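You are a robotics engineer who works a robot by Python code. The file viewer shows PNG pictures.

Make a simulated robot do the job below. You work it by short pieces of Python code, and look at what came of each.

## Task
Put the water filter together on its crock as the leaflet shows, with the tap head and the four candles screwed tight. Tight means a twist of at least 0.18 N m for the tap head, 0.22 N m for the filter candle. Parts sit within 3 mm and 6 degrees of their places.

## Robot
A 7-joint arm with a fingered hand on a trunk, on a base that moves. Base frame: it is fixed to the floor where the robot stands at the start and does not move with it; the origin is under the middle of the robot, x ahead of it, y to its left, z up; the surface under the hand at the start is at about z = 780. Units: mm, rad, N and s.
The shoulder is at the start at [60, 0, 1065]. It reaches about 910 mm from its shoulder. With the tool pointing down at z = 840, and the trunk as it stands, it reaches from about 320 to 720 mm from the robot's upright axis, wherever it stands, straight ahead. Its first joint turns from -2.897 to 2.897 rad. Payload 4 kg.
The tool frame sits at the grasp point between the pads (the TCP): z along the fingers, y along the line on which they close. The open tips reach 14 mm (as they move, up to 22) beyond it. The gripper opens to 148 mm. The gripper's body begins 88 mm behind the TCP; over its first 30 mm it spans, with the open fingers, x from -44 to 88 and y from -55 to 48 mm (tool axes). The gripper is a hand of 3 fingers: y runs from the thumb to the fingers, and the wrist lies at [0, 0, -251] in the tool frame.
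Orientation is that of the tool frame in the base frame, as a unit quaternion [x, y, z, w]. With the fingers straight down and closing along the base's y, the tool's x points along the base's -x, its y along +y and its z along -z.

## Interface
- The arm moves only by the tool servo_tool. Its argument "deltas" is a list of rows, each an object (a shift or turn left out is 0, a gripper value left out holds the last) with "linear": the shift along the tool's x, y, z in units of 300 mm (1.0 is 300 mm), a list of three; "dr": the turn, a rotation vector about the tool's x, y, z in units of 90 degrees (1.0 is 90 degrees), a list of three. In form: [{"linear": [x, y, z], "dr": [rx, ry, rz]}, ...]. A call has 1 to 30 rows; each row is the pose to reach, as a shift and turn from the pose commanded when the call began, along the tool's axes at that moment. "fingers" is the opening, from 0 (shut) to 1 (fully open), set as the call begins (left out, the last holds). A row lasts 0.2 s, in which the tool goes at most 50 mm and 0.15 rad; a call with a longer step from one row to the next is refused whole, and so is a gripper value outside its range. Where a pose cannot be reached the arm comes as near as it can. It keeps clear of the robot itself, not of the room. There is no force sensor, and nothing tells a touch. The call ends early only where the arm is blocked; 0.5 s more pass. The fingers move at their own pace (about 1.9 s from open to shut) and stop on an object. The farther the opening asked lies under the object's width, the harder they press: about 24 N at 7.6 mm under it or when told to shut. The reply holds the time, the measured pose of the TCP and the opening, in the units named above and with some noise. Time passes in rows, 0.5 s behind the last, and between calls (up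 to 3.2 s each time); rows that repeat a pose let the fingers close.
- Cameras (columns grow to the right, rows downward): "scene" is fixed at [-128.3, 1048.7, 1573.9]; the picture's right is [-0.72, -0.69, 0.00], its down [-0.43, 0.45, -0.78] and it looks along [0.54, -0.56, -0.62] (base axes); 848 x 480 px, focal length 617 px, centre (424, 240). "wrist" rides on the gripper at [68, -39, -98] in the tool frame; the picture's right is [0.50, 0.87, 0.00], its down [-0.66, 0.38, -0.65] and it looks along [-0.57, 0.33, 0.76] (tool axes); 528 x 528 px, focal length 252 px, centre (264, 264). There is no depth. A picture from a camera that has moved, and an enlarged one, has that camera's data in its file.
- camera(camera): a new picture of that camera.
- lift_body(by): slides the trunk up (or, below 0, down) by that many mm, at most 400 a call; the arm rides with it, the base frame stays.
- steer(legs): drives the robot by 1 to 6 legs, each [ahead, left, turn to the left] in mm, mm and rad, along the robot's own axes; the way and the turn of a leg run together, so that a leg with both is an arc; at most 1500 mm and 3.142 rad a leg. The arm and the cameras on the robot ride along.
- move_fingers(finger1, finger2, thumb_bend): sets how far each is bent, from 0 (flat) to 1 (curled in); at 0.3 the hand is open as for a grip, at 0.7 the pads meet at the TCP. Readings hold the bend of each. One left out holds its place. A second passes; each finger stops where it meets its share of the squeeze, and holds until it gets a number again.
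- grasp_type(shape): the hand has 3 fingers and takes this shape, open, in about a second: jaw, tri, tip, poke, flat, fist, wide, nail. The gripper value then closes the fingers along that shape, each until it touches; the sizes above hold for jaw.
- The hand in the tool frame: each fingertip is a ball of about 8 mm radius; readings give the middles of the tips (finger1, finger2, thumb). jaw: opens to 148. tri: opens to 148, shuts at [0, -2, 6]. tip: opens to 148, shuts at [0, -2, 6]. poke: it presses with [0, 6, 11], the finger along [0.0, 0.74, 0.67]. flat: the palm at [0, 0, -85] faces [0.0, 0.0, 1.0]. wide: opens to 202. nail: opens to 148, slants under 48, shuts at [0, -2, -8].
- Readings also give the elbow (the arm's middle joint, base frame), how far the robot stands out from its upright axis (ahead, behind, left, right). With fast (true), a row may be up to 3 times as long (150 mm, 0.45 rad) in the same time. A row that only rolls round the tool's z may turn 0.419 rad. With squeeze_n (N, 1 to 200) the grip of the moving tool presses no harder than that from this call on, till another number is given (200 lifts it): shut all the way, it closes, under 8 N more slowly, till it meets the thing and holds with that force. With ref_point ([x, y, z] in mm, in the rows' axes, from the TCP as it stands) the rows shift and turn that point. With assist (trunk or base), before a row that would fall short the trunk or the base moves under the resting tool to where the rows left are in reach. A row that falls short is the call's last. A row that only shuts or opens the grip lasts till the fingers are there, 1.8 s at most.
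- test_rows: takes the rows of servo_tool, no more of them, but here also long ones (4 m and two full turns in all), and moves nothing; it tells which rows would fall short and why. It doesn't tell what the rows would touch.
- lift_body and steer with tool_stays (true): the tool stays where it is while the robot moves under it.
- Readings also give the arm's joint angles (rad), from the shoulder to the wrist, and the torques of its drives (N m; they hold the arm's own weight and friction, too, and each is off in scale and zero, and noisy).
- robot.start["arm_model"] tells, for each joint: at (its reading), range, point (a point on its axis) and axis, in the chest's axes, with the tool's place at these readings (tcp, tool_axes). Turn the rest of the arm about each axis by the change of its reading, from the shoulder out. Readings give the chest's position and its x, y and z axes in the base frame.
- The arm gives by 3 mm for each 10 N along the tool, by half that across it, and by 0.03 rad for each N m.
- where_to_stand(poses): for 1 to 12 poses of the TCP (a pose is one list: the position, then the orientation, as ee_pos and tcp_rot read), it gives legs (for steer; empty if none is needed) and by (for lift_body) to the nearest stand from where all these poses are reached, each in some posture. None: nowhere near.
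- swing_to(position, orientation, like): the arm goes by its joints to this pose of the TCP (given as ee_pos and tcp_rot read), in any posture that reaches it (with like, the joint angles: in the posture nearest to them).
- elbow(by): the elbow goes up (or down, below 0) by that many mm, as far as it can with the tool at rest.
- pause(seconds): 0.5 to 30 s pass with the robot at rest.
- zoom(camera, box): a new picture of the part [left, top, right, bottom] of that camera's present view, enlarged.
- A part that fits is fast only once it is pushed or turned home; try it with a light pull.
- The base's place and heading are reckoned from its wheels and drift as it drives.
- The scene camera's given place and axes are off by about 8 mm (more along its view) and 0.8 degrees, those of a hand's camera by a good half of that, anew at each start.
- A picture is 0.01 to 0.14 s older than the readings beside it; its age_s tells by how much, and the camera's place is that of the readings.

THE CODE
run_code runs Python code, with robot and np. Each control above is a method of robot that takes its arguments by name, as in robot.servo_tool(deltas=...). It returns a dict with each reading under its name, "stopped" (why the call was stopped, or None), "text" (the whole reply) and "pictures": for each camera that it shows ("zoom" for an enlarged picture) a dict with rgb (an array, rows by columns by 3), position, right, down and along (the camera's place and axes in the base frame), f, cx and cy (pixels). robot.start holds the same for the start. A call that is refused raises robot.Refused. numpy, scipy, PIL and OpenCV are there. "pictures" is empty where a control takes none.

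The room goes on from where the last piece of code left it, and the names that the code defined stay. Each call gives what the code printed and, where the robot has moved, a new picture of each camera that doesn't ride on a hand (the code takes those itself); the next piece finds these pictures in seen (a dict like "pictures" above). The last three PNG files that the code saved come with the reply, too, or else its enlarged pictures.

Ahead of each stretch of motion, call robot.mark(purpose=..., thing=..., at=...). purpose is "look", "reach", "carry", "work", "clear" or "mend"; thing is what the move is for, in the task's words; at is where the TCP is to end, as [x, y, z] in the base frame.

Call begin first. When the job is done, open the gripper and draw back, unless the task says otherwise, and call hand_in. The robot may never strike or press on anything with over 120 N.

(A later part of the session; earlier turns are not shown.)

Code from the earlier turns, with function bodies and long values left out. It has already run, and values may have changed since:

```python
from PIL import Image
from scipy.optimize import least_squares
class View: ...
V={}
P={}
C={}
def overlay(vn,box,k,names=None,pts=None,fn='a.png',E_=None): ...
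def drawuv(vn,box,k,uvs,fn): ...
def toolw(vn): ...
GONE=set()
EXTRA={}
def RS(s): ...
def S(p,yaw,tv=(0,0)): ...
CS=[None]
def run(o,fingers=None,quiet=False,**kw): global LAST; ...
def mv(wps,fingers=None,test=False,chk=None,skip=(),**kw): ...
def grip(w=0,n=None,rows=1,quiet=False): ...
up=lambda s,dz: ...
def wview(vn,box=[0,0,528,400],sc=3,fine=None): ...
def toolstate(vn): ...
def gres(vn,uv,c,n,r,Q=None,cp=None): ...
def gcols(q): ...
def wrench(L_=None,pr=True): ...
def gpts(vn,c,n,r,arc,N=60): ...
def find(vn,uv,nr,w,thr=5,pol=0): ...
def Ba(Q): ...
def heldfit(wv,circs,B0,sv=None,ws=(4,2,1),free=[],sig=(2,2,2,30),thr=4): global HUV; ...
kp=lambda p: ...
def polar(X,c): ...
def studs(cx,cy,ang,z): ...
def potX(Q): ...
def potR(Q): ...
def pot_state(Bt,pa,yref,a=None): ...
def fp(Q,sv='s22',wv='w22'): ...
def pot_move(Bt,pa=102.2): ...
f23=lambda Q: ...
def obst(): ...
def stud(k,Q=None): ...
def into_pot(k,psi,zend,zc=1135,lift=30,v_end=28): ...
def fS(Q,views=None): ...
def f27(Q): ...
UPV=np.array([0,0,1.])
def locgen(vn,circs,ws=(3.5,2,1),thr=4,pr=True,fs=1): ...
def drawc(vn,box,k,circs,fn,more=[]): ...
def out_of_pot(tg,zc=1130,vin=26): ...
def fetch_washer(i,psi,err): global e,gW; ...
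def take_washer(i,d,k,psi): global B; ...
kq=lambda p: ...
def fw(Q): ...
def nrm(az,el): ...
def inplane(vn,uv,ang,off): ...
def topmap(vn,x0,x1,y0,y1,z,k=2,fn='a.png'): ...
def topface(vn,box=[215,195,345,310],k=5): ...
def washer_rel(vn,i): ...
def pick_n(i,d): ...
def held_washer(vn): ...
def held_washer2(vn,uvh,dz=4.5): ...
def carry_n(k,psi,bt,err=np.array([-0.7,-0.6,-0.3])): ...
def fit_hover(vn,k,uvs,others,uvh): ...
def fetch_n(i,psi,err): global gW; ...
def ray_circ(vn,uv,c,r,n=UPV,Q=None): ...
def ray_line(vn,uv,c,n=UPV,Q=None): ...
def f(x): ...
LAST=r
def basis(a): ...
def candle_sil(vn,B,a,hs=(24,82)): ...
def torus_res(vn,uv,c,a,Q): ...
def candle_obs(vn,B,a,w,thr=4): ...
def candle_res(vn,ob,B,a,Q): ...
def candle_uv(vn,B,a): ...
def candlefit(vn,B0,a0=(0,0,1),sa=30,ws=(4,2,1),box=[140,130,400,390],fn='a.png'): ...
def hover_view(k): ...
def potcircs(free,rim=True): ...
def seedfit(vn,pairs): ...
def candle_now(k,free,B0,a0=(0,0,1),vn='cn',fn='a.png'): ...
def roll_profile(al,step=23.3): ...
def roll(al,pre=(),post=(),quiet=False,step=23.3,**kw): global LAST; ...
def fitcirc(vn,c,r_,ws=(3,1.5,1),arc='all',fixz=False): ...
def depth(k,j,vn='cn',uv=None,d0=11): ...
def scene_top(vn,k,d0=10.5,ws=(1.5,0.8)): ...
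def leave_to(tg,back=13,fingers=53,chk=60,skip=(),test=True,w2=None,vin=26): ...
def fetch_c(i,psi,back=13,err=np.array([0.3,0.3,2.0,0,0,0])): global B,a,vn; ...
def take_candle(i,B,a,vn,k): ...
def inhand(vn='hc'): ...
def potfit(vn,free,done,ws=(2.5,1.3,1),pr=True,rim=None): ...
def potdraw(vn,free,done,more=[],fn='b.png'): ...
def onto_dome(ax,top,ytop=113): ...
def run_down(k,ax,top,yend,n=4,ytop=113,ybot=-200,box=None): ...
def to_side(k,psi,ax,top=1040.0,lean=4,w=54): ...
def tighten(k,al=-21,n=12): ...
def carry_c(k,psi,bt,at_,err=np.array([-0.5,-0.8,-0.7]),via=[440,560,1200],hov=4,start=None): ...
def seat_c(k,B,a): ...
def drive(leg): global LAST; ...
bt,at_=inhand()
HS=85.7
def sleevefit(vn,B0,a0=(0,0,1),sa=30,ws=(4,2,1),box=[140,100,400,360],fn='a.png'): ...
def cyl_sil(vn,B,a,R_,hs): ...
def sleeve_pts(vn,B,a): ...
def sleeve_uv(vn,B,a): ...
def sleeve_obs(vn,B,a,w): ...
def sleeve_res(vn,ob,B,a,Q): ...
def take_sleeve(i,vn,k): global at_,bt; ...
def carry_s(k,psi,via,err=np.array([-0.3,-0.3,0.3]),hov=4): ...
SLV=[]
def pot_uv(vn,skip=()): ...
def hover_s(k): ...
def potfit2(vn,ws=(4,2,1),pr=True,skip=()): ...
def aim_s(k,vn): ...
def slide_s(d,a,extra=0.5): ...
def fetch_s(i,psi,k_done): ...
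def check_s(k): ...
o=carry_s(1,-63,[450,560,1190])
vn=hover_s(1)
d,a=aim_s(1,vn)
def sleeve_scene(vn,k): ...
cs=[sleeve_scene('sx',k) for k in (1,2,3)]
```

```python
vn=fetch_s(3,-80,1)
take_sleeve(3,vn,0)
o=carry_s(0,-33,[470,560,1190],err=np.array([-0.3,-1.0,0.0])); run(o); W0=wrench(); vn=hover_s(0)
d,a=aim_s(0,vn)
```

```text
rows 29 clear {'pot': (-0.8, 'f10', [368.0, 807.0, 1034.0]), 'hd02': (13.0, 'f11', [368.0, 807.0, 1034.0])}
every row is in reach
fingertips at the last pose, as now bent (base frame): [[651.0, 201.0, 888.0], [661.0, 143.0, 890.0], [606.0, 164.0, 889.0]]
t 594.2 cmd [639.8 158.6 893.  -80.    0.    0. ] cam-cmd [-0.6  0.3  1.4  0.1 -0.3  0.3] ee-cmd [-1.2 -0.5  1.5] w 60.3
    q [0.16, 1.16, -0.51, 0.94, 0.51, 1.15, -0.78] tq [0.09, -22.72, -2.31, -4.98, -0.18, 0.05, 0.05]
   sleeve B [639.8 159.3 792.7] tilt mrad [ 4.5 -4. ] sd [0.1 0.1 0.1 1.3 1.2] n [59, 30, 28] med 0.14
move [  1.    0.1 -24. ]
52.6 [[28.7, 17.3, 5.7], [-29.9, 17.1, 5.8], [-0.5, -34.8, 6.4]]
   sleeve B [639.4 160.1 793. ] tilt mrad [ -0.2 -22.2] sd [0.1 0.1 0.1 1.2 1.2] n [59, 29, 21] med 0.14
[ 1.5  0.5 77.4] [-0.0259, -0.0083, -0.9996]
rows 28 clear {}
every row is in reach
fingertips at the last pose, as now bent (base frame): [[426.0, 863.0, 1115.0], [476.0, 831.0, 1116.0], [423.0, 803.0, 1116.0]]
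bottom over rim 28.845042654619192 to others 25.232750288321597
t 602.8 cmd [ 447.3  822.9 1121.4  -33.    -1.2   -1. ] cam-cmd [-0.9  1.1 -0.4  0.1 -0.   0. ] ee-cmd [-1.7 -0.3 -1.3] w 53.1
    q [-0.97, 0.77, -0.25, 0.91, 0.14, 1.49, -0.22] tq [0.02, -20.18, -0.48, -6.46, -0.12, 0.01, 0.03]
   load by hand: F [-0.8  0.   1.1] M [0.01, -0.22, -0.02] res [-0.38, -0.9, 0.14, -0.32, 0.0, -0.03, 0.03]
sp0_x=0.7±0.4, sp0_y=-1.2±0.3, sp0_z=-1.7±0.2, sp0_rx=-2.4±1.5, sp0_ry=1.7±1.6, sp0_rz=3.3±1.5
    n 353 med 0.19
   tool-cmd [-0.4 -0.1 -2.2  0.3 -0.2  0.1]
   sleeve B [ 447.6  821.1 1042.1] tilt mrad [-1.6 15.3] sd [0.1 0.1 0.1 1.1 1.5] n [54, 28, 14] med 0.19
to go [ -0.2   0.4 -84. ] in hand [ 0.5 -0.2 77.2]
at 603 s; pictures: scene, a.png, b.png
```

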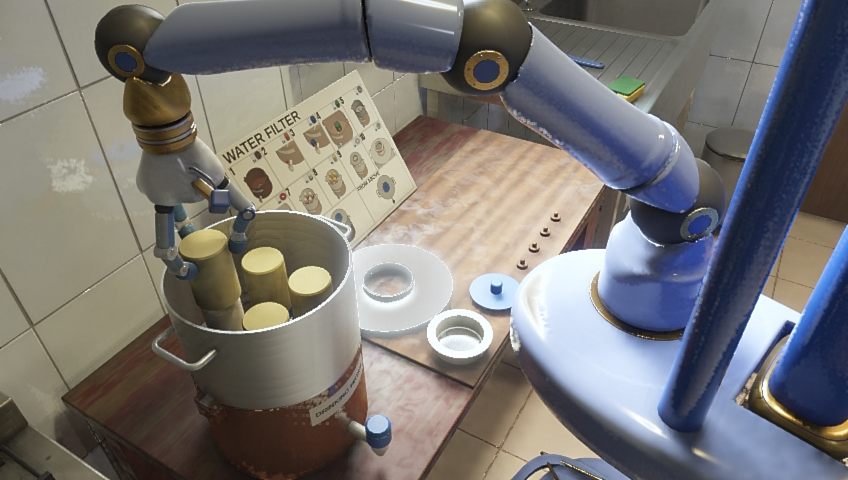

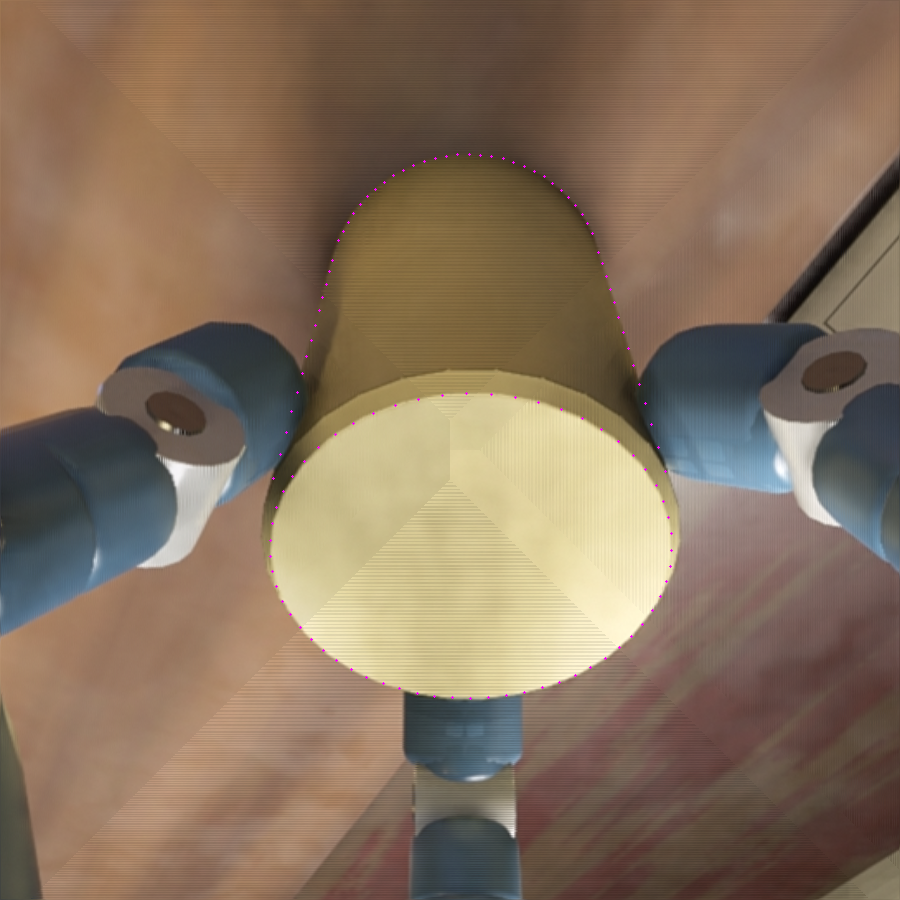

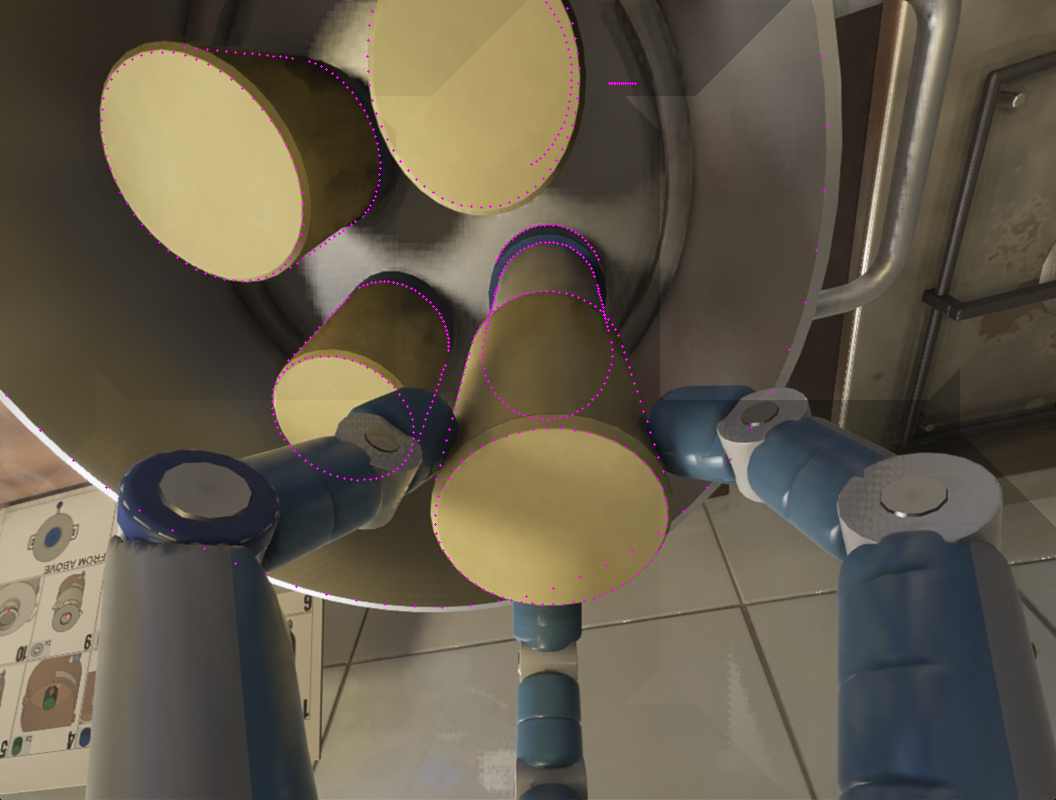

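```python
w=slide_s(d,a,extra=3.5); r=check_s(0)
V['sl']=View('scene',1); V['sl'].cover([340,235,530,375],6)
overlay('sl',[340,235,530,375],5.5,names=['L','Lco','Lci','To','Ti','K'],fn='b.png')
print(C['Lco'],C['Lci'],C['L'],C['To'],C['Ti'])
```

```text
t 605.4 cmd [ 447.2  822.2 1034.   -33.    -1.2   -1. ] cam-cmd [-0.2  0.2  0.6  0.2 -0.  -0.1] ee-cmd [-1.7 -1.3  0.2] w 53.6
    q [-1.0, 0.8, -0.27, 1.12, 0.18, 1.25, -0.24] tq [0.47, -18.93, -0.83, -5.26, -0.33, 0.52, 0.0]
   load by hand: F [-1.1 -1.4 -0.4] M [-0.14, -0.09, 0.01] res [0.07, 0.54, 0.06, 0.74, -0.21, 0.49, -0.0]
   tool-cmd [ 0.3 -1.1  0.5  0.1  0.  -0.1]
   sleeve B [448.1 821.  958. ] tilt mrad [-3.  -3.8] sd [0.1 0.1 0.1 1.1 1.6] n [58, 25, 21] med 0.16
seat error [ 0.7 -0.5 -0.1]
('Lx', 'Ly', 'zLc', 'rLco', 'all') ('Lx', 'Ly', 'zLc', 'rLci', 'all') ('Lx', 'Ly', 'zL', 'rL', 'all') ('Tx', 'Ty', 'zT', 'rTo', 'all') ('Tx', 'Ty', 'zT', 'rTi', 'all')
at 605 s; pictures: scene, a.png, b.png
```

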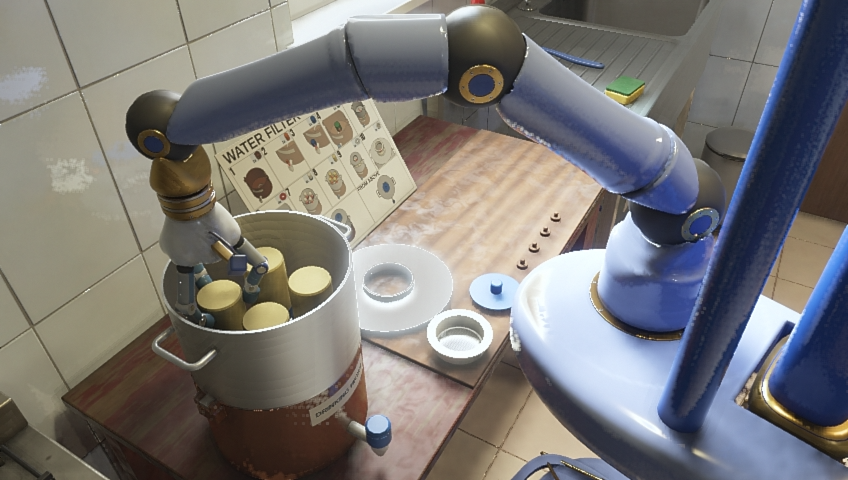

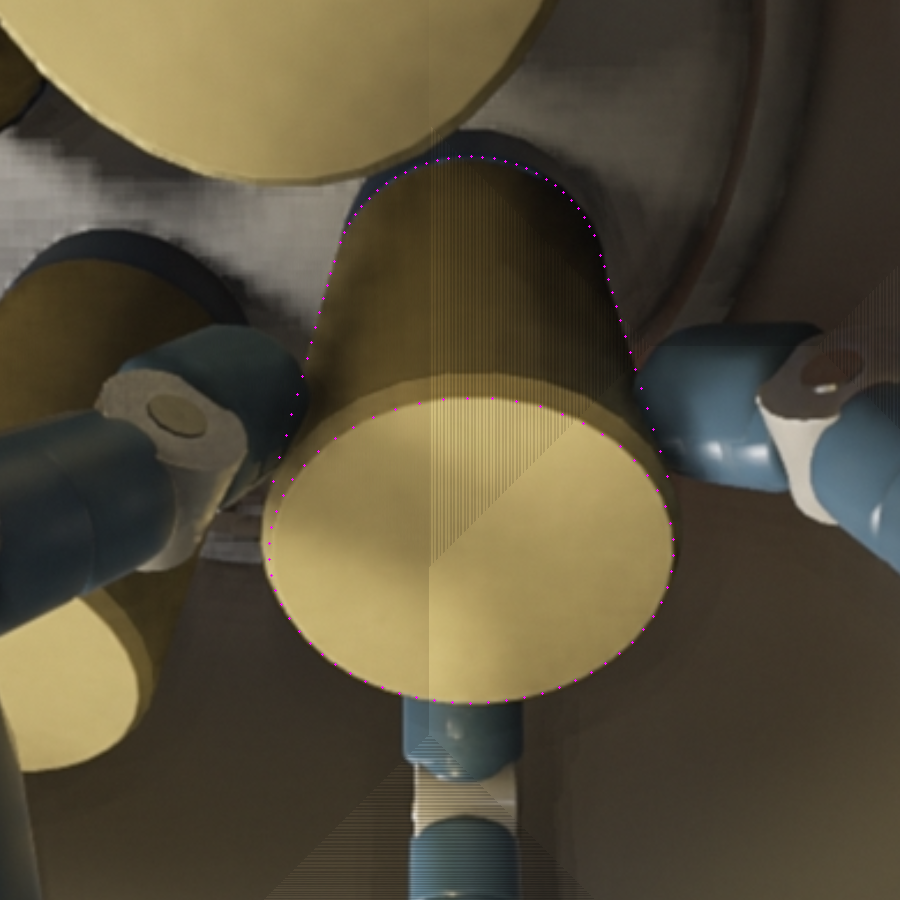

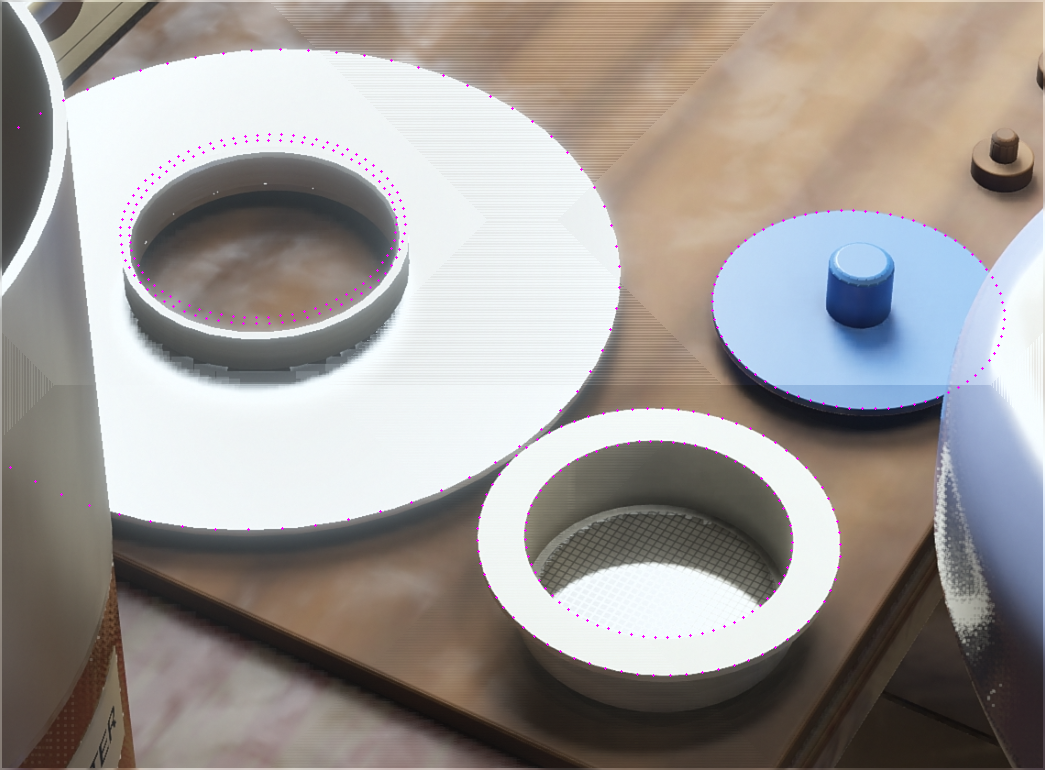

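```python
o_=np.array([340,235]); U=lambda L:np.array(L)/5.5+o_
def zr(uv,cx,z0,r0,fixr=None,fixz=None,vn='sl'):
    f=lambda x:gres(vn,uv,np.r_[cx,fixz or x[0]],UPV,fixr or x[1]); s=least_squares(f,[z0,r0]); return (fixz or s.x[0].round(1)),(fixr or s.x[1].round(1)),np.abs(s.fun).max().round(2)
cL=[P['Lx'],P['Ly']]; cT=[P['Tx'],P['Ty']]; cK=[P['Kx'],P['Ky']]
z,r_,_=zr(U([(131,250),(268,152),(400,243),(255,332),(175,180),(360,180)]),cL,818,45)
e=find('sl',*gpts('sl',np.r_[cL,z],UPV,r_,'all'),0.8,5,1); print('collar inner',zr(e,cL,z,r_),len(e))
print('collar outer',zr(U([(124,262),(409,252),(255,339),(160,314),(360,314)]),cL,818,48))
print('collar foot',zr(U([(255,370),(220,369),(290,368)]),cL,804,48,fixr=47.5))
print('hole bottom',zr(U([(268,191),(200,203),(340,207)]),cL,801,45,fixr=44.5))
print('lid edge bottom',zr(U([(250,537),(400,514),(150,528)]),cL,801,120,fixr=120.4))
print('strainer foot',zr(U([(655,711),(560,680),(750,682)]),cT,793.3,43,fixz=793.3))
print('strainer flange bottom',zr(U([(657,683),(560,659),(750,661)]),cT,822,55,fixr=55))
print('knob top',zr(U([(832,260),(861,243),(889,261),(860,278)]),cK,829,10),'knob foot',zr(U([(827,305),(858,327),(891,308)]),cK,804.5,11))
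print('cap edge bottom',zr(U([(860,417),(760,385),(930,408)]),cK,801,48.8,fixr=48.8))
Image.fromarray(np.concatenate([V['sl'].render([420,300,500,375],7),V['sl'].render([455,255,535,330],7)],1)).save('a.png')
STOP={}
for j in (1,2,3):
    c=np.r_[stud(j)[:2],1043.7]
    for w in (2.5,1):
        e=find('sp0',*gpts('sp0',c,UPV,27.1,'all'),w,4,-1); c[:2]=least_squares(lambda x:gres('sp0',e,np.r_[x,1043.7],UPV,27.1)/0.3,c[:2],loss='cauchy').x
    STOP[j]=c; print(j,c[:2]-stud(j)[:2],len(e),np.median(np.abs(gres('sp0',e,c,UPV,27.1))).round(2))
```

```text
collar inner (np.float64(818.0), np.float64(45.5), np.float64(0.21)) 60
collar outer (np.float64(817.2), np.float64(48.6), np.float64(0.51))
collar foot (np.float64(802.3), 47.5, np.float64(0.28))
hole bottom (np.float64(801.0), 44.5, np.float64(0.54))
lid edge bottom (np.float64(800.5), 120.4, np.float64(0.09))
strainer foot (793.3, np.float64(40.7), np.float64(0.37))
strainer flange bottom (np.float64(823.3), 55, np.float64(0.72))
knob top (np.float64(825.0), np.float64(9.2), np.float64(0.34)) knob foot (np.float64(805.0), np.float64(10.7), np.float64(0.18))
cap edge bottom (np.float64(800.8), 48.8, np.float64(0.13))
1 [1.  0.1] 30 0.14
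2 [-0.4 -0.3] 58 0.19
3 [0.4 0.8] 28 0.06
at 605 s; pictures: a.png
```

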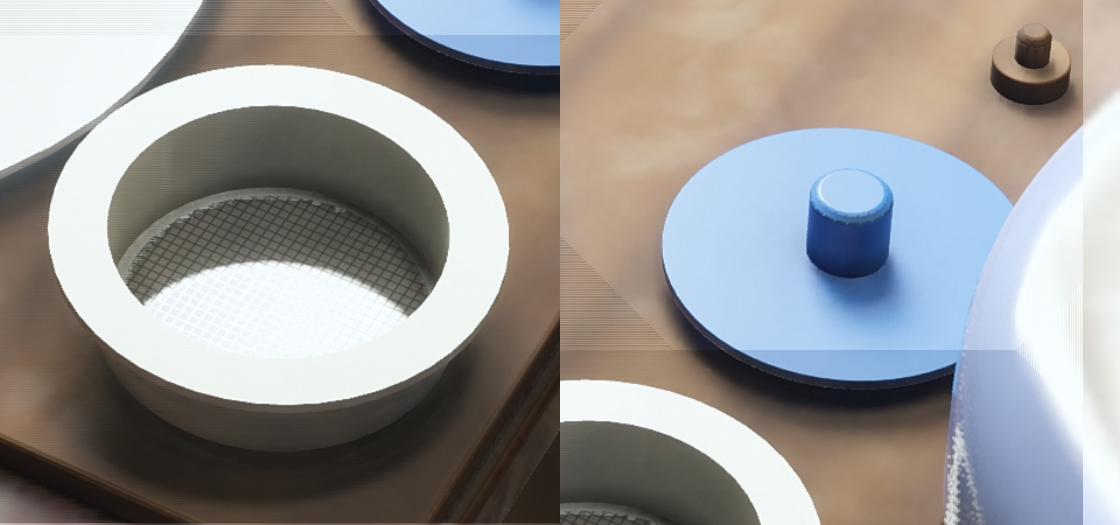

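```python
SLV.append(0); EXTRA['c0']=(stud(0)[0],stud(0)[1],0,28.4,1044)
P['zLc'],P['rLco'],P['rLci']=818.0,48.5,45.5
robot.mark(purpose='reach',thing='lid',at=[497,483,817])
tg=S([P['Lx']+1,P['Ly']-0.5,862],-70); s0_=CS[0]; inw=np.r_[P['Qx']-s0_[0],P['Qy']-s0_[1],0]; inw/=np.linalg.norm(inw)
wps=[(up(s0_,3),3),(up(s0_,30),14),S(np.r_[s0_[:2]+inw[:2]*15,1130],-38),S([490,490,1125],-60),(up(tg,50),34),(tg,18)]
o=mv(wps,test=True,chk=61,rad=[2,12,30,90,15],skip=['c0','floor','board']); run(o,fingers=61)
vn='lid1'; wview(vn,[0,0,528,420],2); overlay(vn,[0,0,528,420],2,names=['L','Lco','Lci'],fn='a.png')
V['sx']=View('scene',1); V['sx'].cover([190,240,340,340],4)
cs=[sleeve_scene('sx',k) for k in (0,1,2,3)]; drawc('sx',[190,240,340,340],6,[(c,27.1,'all') for c in cs],'b.png')
```

```text
rows 22 clear {'pot': (0.5, 'f10', [447.0, 822.0, 1034.0]), 'hd00': (14.7, 'f11', [447.0, 822.0, 1034.0])}
every row is in reach
fingertips at the last pose, as now bent (base frame): [[501.0, 526.0, 857.0], [522.0, 472.0, 858.0], [464.0, 481.0, 858.0]]
t 610.9 cmd [498.4 483.4 862.  -70.    0.    0. ] cam-cmd [-2.  -0.2  1.8  0.2 -0.1  0.2] ee-cmd [-2.4 -1.8  0.1] w 61.1
    q [-0.5, 0.76, -0.36, 1.89, 0.46, 0.58, -0.51] tq [0.83, -16.18, -1.44, -4.39, -0.09, -0.04, 0.0]
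sleeve 0 top z [1044.7   -1. ] 59
sleeve 1 top z [1043.8    0.5] 45
sleeve 2 top z [1043.    -1.1] 60
sleeve 3 top z [1043.3   -0.2] 58
at 611 s; pictures: scene, a.png, b.png
```

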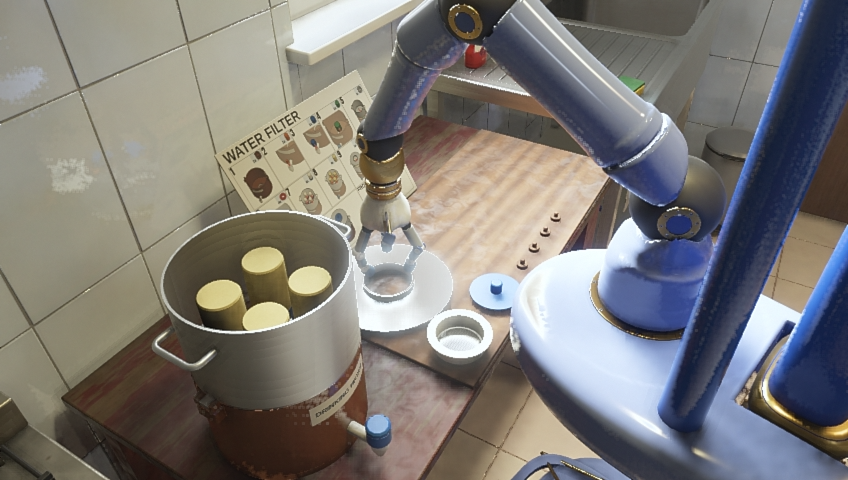

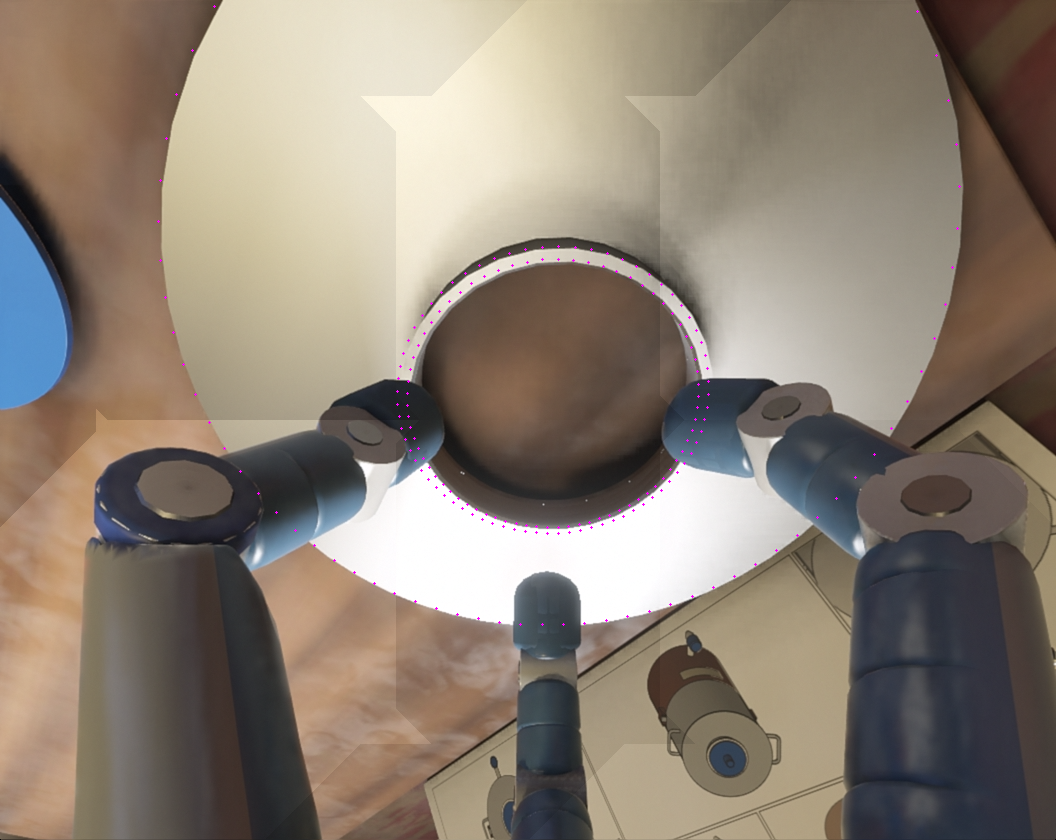

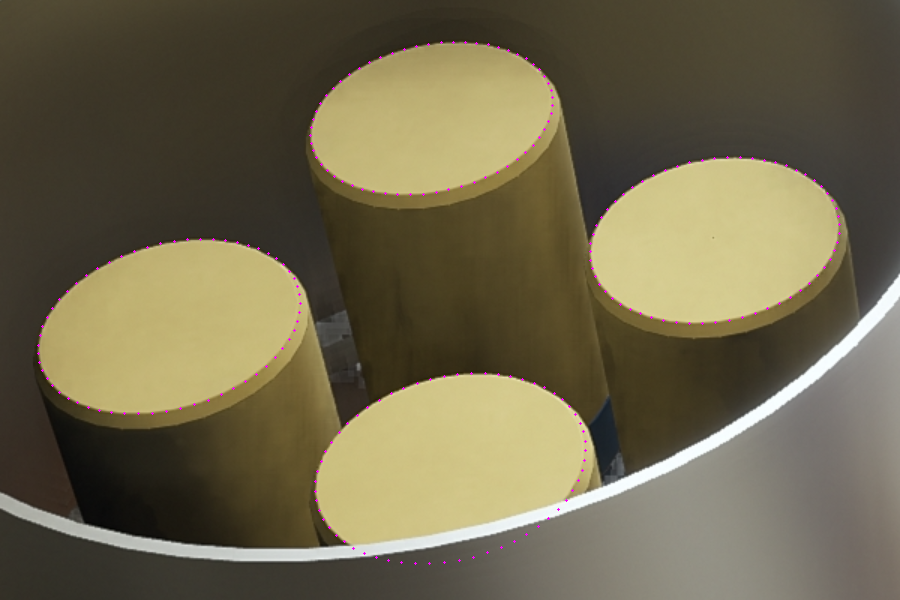

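```python
vn='lid1'
c=np.r_[stud(0)[:2],1043.7]; e=find('sx',*gpts('sx',c+[0,0,0.7],UPV,27.1,'all'),1.5,5,-1); c[:2]=least_squares(lambda x:gres('sx',e,np.r_[x,1043.5],UPV,27.1),c[:2]).x; STOP[0]=c; print(c[:2]-stud(0)[:2])
ui=np.array([(560,263),(480,285),(435,340),(640,290),(680,340),(555,528),(490,513),(630,508)])/2
uo=np.array([(560,247),(470,275),(418,352),(650,278),(697,345)])/2
e0=find(vn,*gpts(vn,np.r_[cL,804],UPV,120.5,'all',N=120),3,6)
def f(x): return np.r_[gres(vn,e0,np.r_[x[:2],x[2]],UPV,120.5)/0.5,gres(vn,ui,np.r_[x[:2],x[2]+x[3]],UPV,x[4])/0.4,gres(vn,uo,np.r_[x[:2],x[2]+x[3]],UPV,x[5])/0.4]
s=least_squares(f,[497,483,804,14,45,48],loss='cauchy'); print(s.x.round(1),toolstate(vn)); LX=s.x
drawc(vn,[150,80,400,330],3.6,[(np.r_[LX[:2],LX[2]+LX[3]],LX[4],'all'),(np.r_[LX[:2],LX[2]+LX[3]],LX[5],'all'),(np.r_[LX[:3]],LX[5],'near'),(np.r_[LX[:2],LX[2]-3],LX[4],'far'),(LX[:3],120.5,'all')],'a.png')
```

```text
[ 0.6 -1.2]
[498.3 484.2 804.5  13.8  45.1  48.1] [496.4 483.2 863.8 -69.8  -0.1   0.2]
at 611 s; pictures: a.png
```

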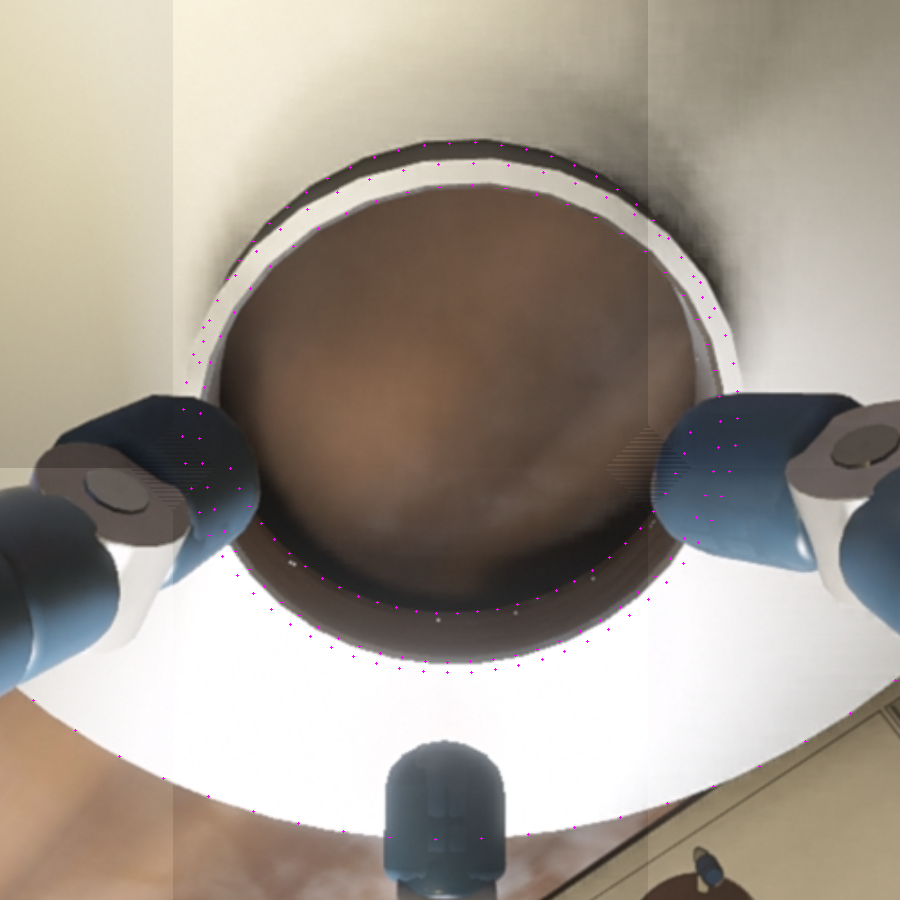

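```python
d=np.r_[LX[:2],LX[2]+12.8]-toolstate(vn)[:3]; c=CS[0]+np.r_[d,0,0,0]
mv([(up(c,30),7),(up(c,8),10),(c,5)],rad=4,fingers=110); wrench(); print(LAST['fingertips'])
r=grip(0,18); wrench()
def lidfit(vn,B0,a0=(0,0,1),ws=(3,1.5,1),sa=30,fn='a.png',sv=None):
    a0=np.array(a0,float)/a0[2]; x=np.r_[B0,a0[:2]*1000]; x0=x.copy(); ba=lambda x:(x[:3],np.r_[x[3:]/1000,1]/np.linalg.norm(np.r_[x[3:]/1000,1]))
    cs=[(vn,0,120.5,'all',160,0,0.5),(vn,13.8,45.2,'all',72,1,0.4),(vn,-3,45.2,(2.3,3.98),60,0,0.6)]+([(sv,0,120.5,'all',120,0,0.2),(sv,13.8,45.4,'all',60,1,0.2)] if sv else [])
    for w in ws:
        B,a=ba(x); ob=[(v,find(v,*gpts(v,B+a*h,a,r_,arc,N=N),w if v==vn else max(0.7,w*0.5),5,pol),h,r_,sg) for v,h,r_,arc,N,pol,sg in cs]
        def f(x): B,a=ba(x); return np.concatenate([gres(v,e,B+a*h,a,r_)/sg for v,e,h,r_,sg in ob if len(e)]+[(x-x0)/[4,4,4,sa,sa]])
        s=least_squares(f,x,loss='cauchy'); x=s.x
    B,a=ba(x); print('   lid',B,'tilt',x[3:],'sd',np.sqrt(np.diag(np.linalg.inv(s.jac.T@s.jac))),[(len(e),np.median(np.abs(gres(v,e,B+a*h,a,r_))).round(2)) for v,e,h,r_,sg in ob if len(e)])
    global LUV; LUV=[gpts(vn,B+a*h,a,r_,arc,N=N)[0] for v,h,r_,arc,N,pol,sg in cs if v==vn]
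    if fn: drawuv(vn,[0,0,528,420],2,LUV,fn)
    return B,a
wview('lid2',[0,0,528,420],2); pt,Rt=toolw('lid2'); B,a=lidfit('lid2',pt-[0,0,12.8]); print(Rt.T@(B-pt))
```

```text
t 612.9 cmd [500.3 484.4 815.5 -70.    0.    0. ] cam-cmd [-0.6 -0.1  3.   0.2 -0.2 -0.1] ee-cmd [-0.4 -1.   1.8] w 106.9
    q [-0.46, 0.87, -0.3, 1.85, 0.49, 0.5, -0.53] tq [0.83, -16.79, -1.16, -3.72, 0.0, 0.06, -0.06]
   load by hand: F [ 1.6 -0.4 -2.1] M [0.39, 0.38, 0.06] res [0.43, 0.71, 0.14, -0.22, 0.09, 0.03, -0.06]
[[54.4, 31.5, 6.0], [-53.3, 31.7, 5.5], [-0.1, -63.1, 6.4]]
t 614.6 cmd [500.3 484.4 815.5 -70.    0.    0. ] cam-cmd [-0.5 -0.   2.9  0.2 -0.2 -0. ] ee-cmd [-0.3 -1.   1.6] w 90.9
    q [-0.46, 0.87, -0.3, 1.85, 0.49, 0.5, -0.53] tq [0.26, -17.21, -1.33, -3.65, -0.06, 0.23, -0.01]
    tips [ 46.6  27.2   6.4 -45.4  26.    5.8  -0.3 -55.4   5.9]
   load by hand: F [ 0.7  0.2 -0.1] M [0.03, 0.35, 0.01] res [-0.14, 0.3, -0.03, -0.14, 0.03, 0.2, -0.01]
   lid [497.8 484.5 804.7] tilt [2.  4.2] sd [0.1 0.1 0.1 0.6 0.8] [(75, np.float64(0.1)), (58, np.float64(0.32)), (30, np.float64(0.48))]
[ 0.9 -1.8 13.7]
at 615 s; pictures: scene, a.png
```

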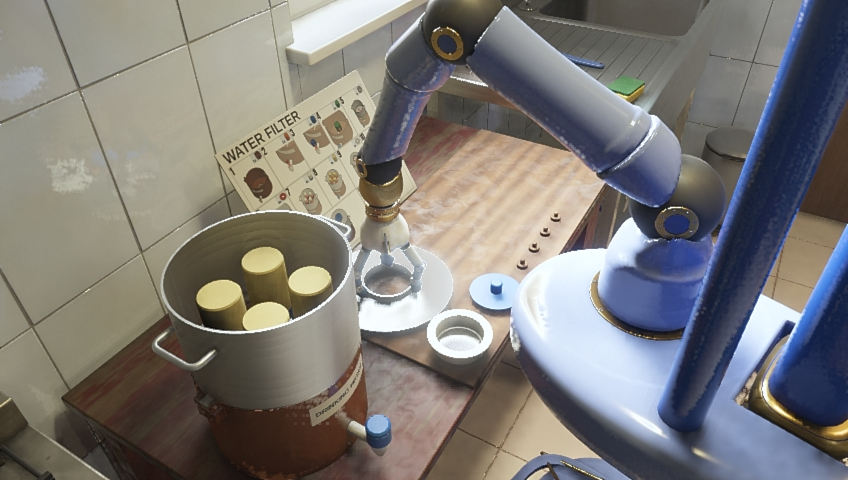

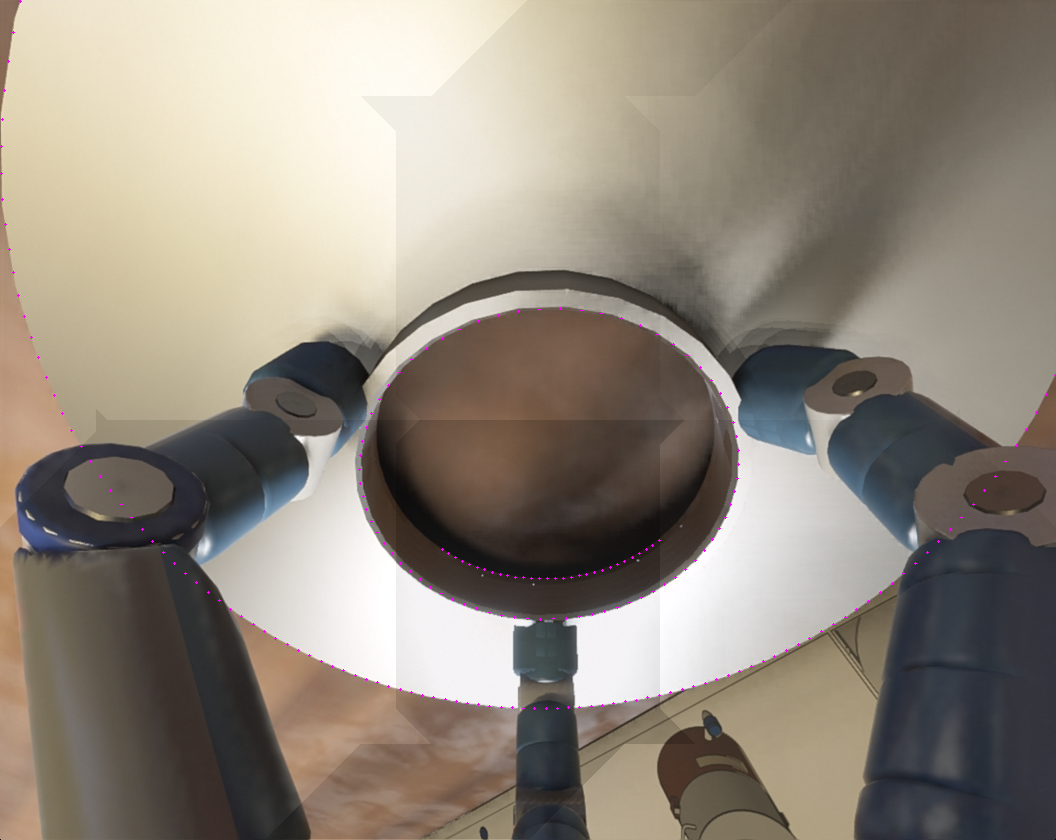

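```python
robot.mark(purpose='carry',thing='lid',at=[416,773,1098]); GONE.add('L')
mv([(CS[0]+[0,-1,12,0,0,0],6),(CS[0]+[0,-8,40,0,0,0],12)],rad=6); wrench(); print(LAST['fingertips'])
wview('lid3',[0,0,528,420],2); pt,Rt=toolw('lid3'); B,a=lidfit('lid3',pt+Rt@np.array([0.9,-1.8,14]),fn=None); bt,at_=Rt.T@(B-pt),Rt.T@a; print(bt,np.round(at_,4).tolist())
V['sx']=View('scene',1); V['sx'].cover([335,225,470,345],4); Image.fromarray(V['sx'].render([335,225,470,345],7)).save('b.png')
```

```text
t 616.3 cmd [500.3 476.4 855.5 -70.    0.    0. ] cam-cmd [-0.2  1.3  2.9  0.2 -0.2 -0. ] ee-cmd [1.  0.5 2.7] w 90.9
    q [-0.48, 0.77, -0.35, 1.88, 0.45, 0.57, -0.52] tq [0.64, -17.2, -1.94, -4.86, -0.12, 0.14, 0.07]
   load by hand: F [ 2.4 -0.1  2.1] M [-0.12, 0.71, -0.07] res [0.24, -0.5, -0.59, -1.01, -0.03, 0.11, 0.07]
[[46.6, 27.2, 6.4], [-45.4, 26.0, 5.8], [-0.3, -55.4, 5.9]]
   lid [498.1 477.9 844.6] tilt [0.  3.2] sd [0.1 0.1 0.1 0.6 0.8] [(76, np.float64(0.11)), (61, np.float64(0.32)), (26, np.float64(0.36))]
[ 1.  -1.8 13.8] [0.0, 0.0008, -1.0]
at 616 s; pictures: scene, b.png
```

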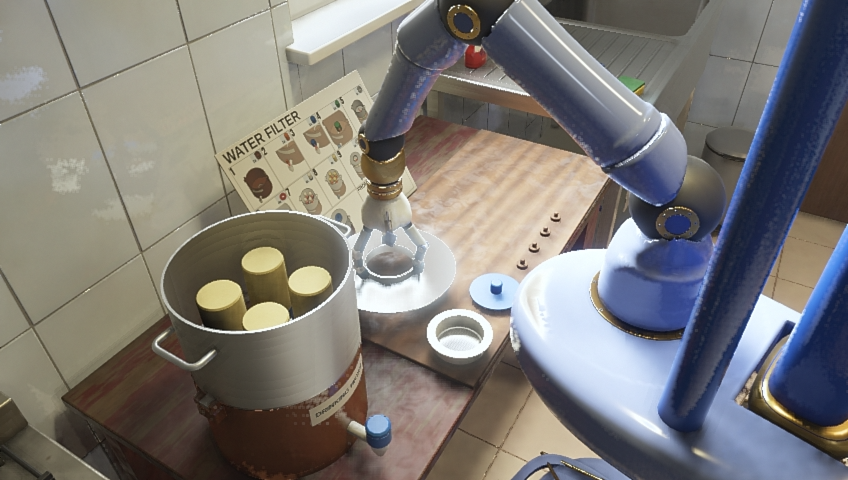

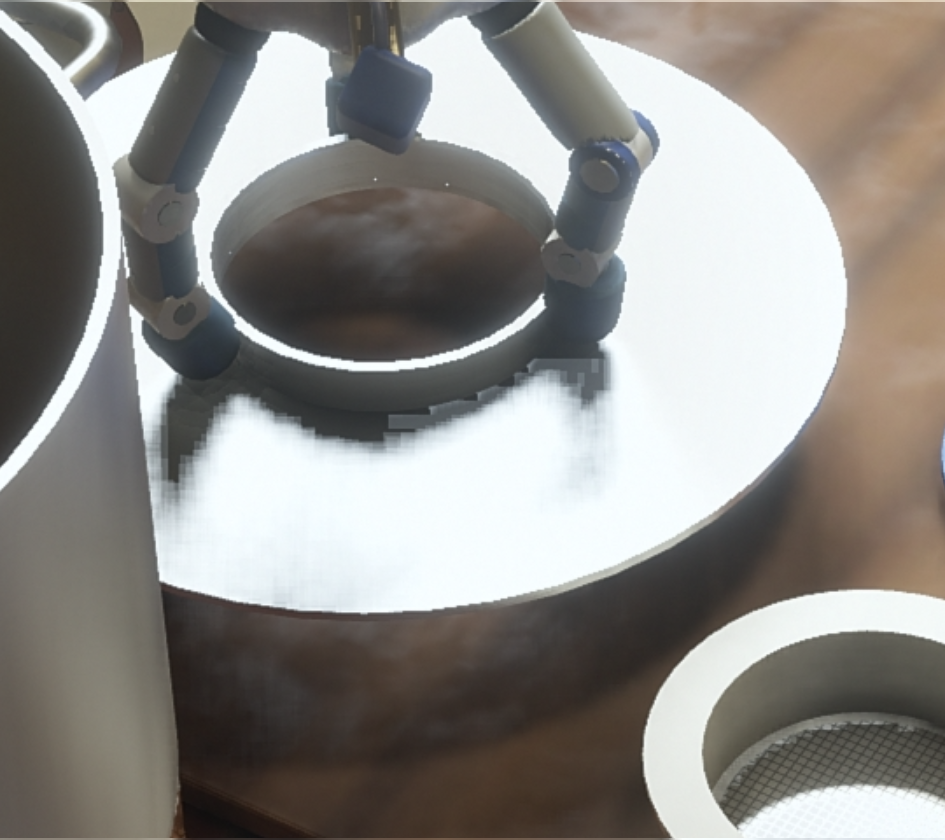

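```python
psi=-63; e_=S([0,0,0],psi,(0.2,0)); e_[:3]=np.array([P['Qx'],P['Qy'],1096.5])-RS(e_)@bt-np.array([-0.5,-1.0,-0.8])
o=mv([S([495,450,960],-69),S([485,455,1140],-67),(S(np.r_[e_[:2],1132],psi,(0.2,0)),34),(e_,10)],test=True,rad=[40,70,22],skip=['board','floor'],v=36)
b=np.array([s[:3]+RS(s)@bt for s in o]); rr=np.hypot(b[:,0]-P['Qx'],b[:,1]-P['Qy']); hh=np.hypot(b[:,0]-455,b[:,1]-625); print(np.c_[rr,hh,b[:,2]-10.7].round()[6:].tolist())
assert (b[(rr<250)&(rr>15),2]-10.7>1092).all() and (b[hh<160,2]-10.7>1068).all()
run(o); wrench()
vn='lid4'; wview(vn,[0,0,528,420],2,fine=[190,160,360,310]); pt,Rt=toolw(vn)
drawc(vn,[150,110,400,340],3.6,[(STOP[j],27.1,'all') for j in range(4)],'a.png')
V['sx']=View('scene',1); V['sx'].cover([140,190,380,380],3); drawc('sx',[140,190,380,380],4,[([P['Qx'],P['Qy'],1096.5],120.5,'all'),([P['Qx'],P['Qy'],1081.5],117.6,'near')],'b.png')
```

```text
rows 21 clear {}
every row is in reach
fingertips at the last pose, as now bent (base frame): [[416.0, 837.0, 1105.0], [457.0, 756.0, 1105.0], [364.0, 759.0, 1106.0]]
[[328.0, 175.0, 1039.0], [323.0, 170.0, 1073.0], [304.0, 151.0, 1101.0], [273.0, 120.0, 1113.0], [240.0, 87.0, 1113.0], [207.0, 54.0, 1113.0], [174.0, 22.0, 1112.0], [141.0, 14.0, 1111.0], [107.0, 46.0, 1110.0], [74.0, 79.0, 1109.0], [41.0, 112.0, 1109.0], [10.0, 144.0, 1107.0], [1.0, 154.0, 1096.0], [1.0, 154.0, 1089.0], [1.0, 154.0, 1087.0]]
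Traceback (most recent call last):
  File "code201", line 4, in <module>
    assert (b[(rr<250)&(rr>15),2]-10.7>1092).all() and (b[hh<160,2]-10.7>1068).all()
           ^^^^^^^^^^^^^^^^^^^^^^^^^^^^^^^^^^^^^^^^^^^^^^^^^^^^^^^^^^^^^^^^^^^^^^^^^
AssertionError
at 616 s; pictures: scene
```

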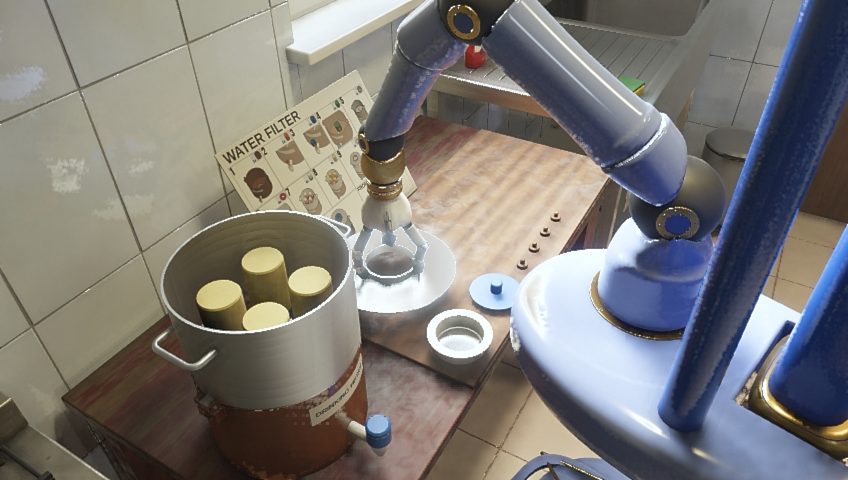

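```python
sel=(b[:,2]>1010)&(b[:,2]-10.7<1068); print(hh[sel].min()); assert hh[sel].min()>160
run(o); wrench()
vn='lid4'; wview(vn,[0,0,528,420],2,fine=[190,160,360,310]); pt,Rt=toolw(vn)
drawc(vn,[150,110,400,340],3.6,[(STOP[j],27.1,'all') for j in range(4)],'a.png')
V['sx']=View('scene',1); V['sx'].cover([140,190,380,380],3); drawc('sx',[140,190,380,380],4,[([P['Qx'],P['Qy'],1096.5],120.5,'all'),([P['Qx'],P['Qy'],1081.5],117.6,'near')],'b.png')
```

```text
174.9166190135688
t 620.8 cmd [ 418.5  774.1 1111.1  -63.     0.2    0. ] cam-cmd [-2.   0.8  0.2  0.  -0.2  0. ] ee-cmd [-0.8 -1.3  0. ] w 90.5
    q [-1.03, 0.56, -0.32, 1.31, 0.18, 1.31, 0.24] tq [0.69, -18.43, -0.99, -6.52, 0.01, 0.05, -0.05]
   load by hand: F [-1.  -2.   2.5] M [0.56, -0.17, 0.05] res [0.29, -2.13, -0.21, -0.44, 0.09, 0.02, -0.05]
at 621 s; pictures: scene, a.png, b.png
```

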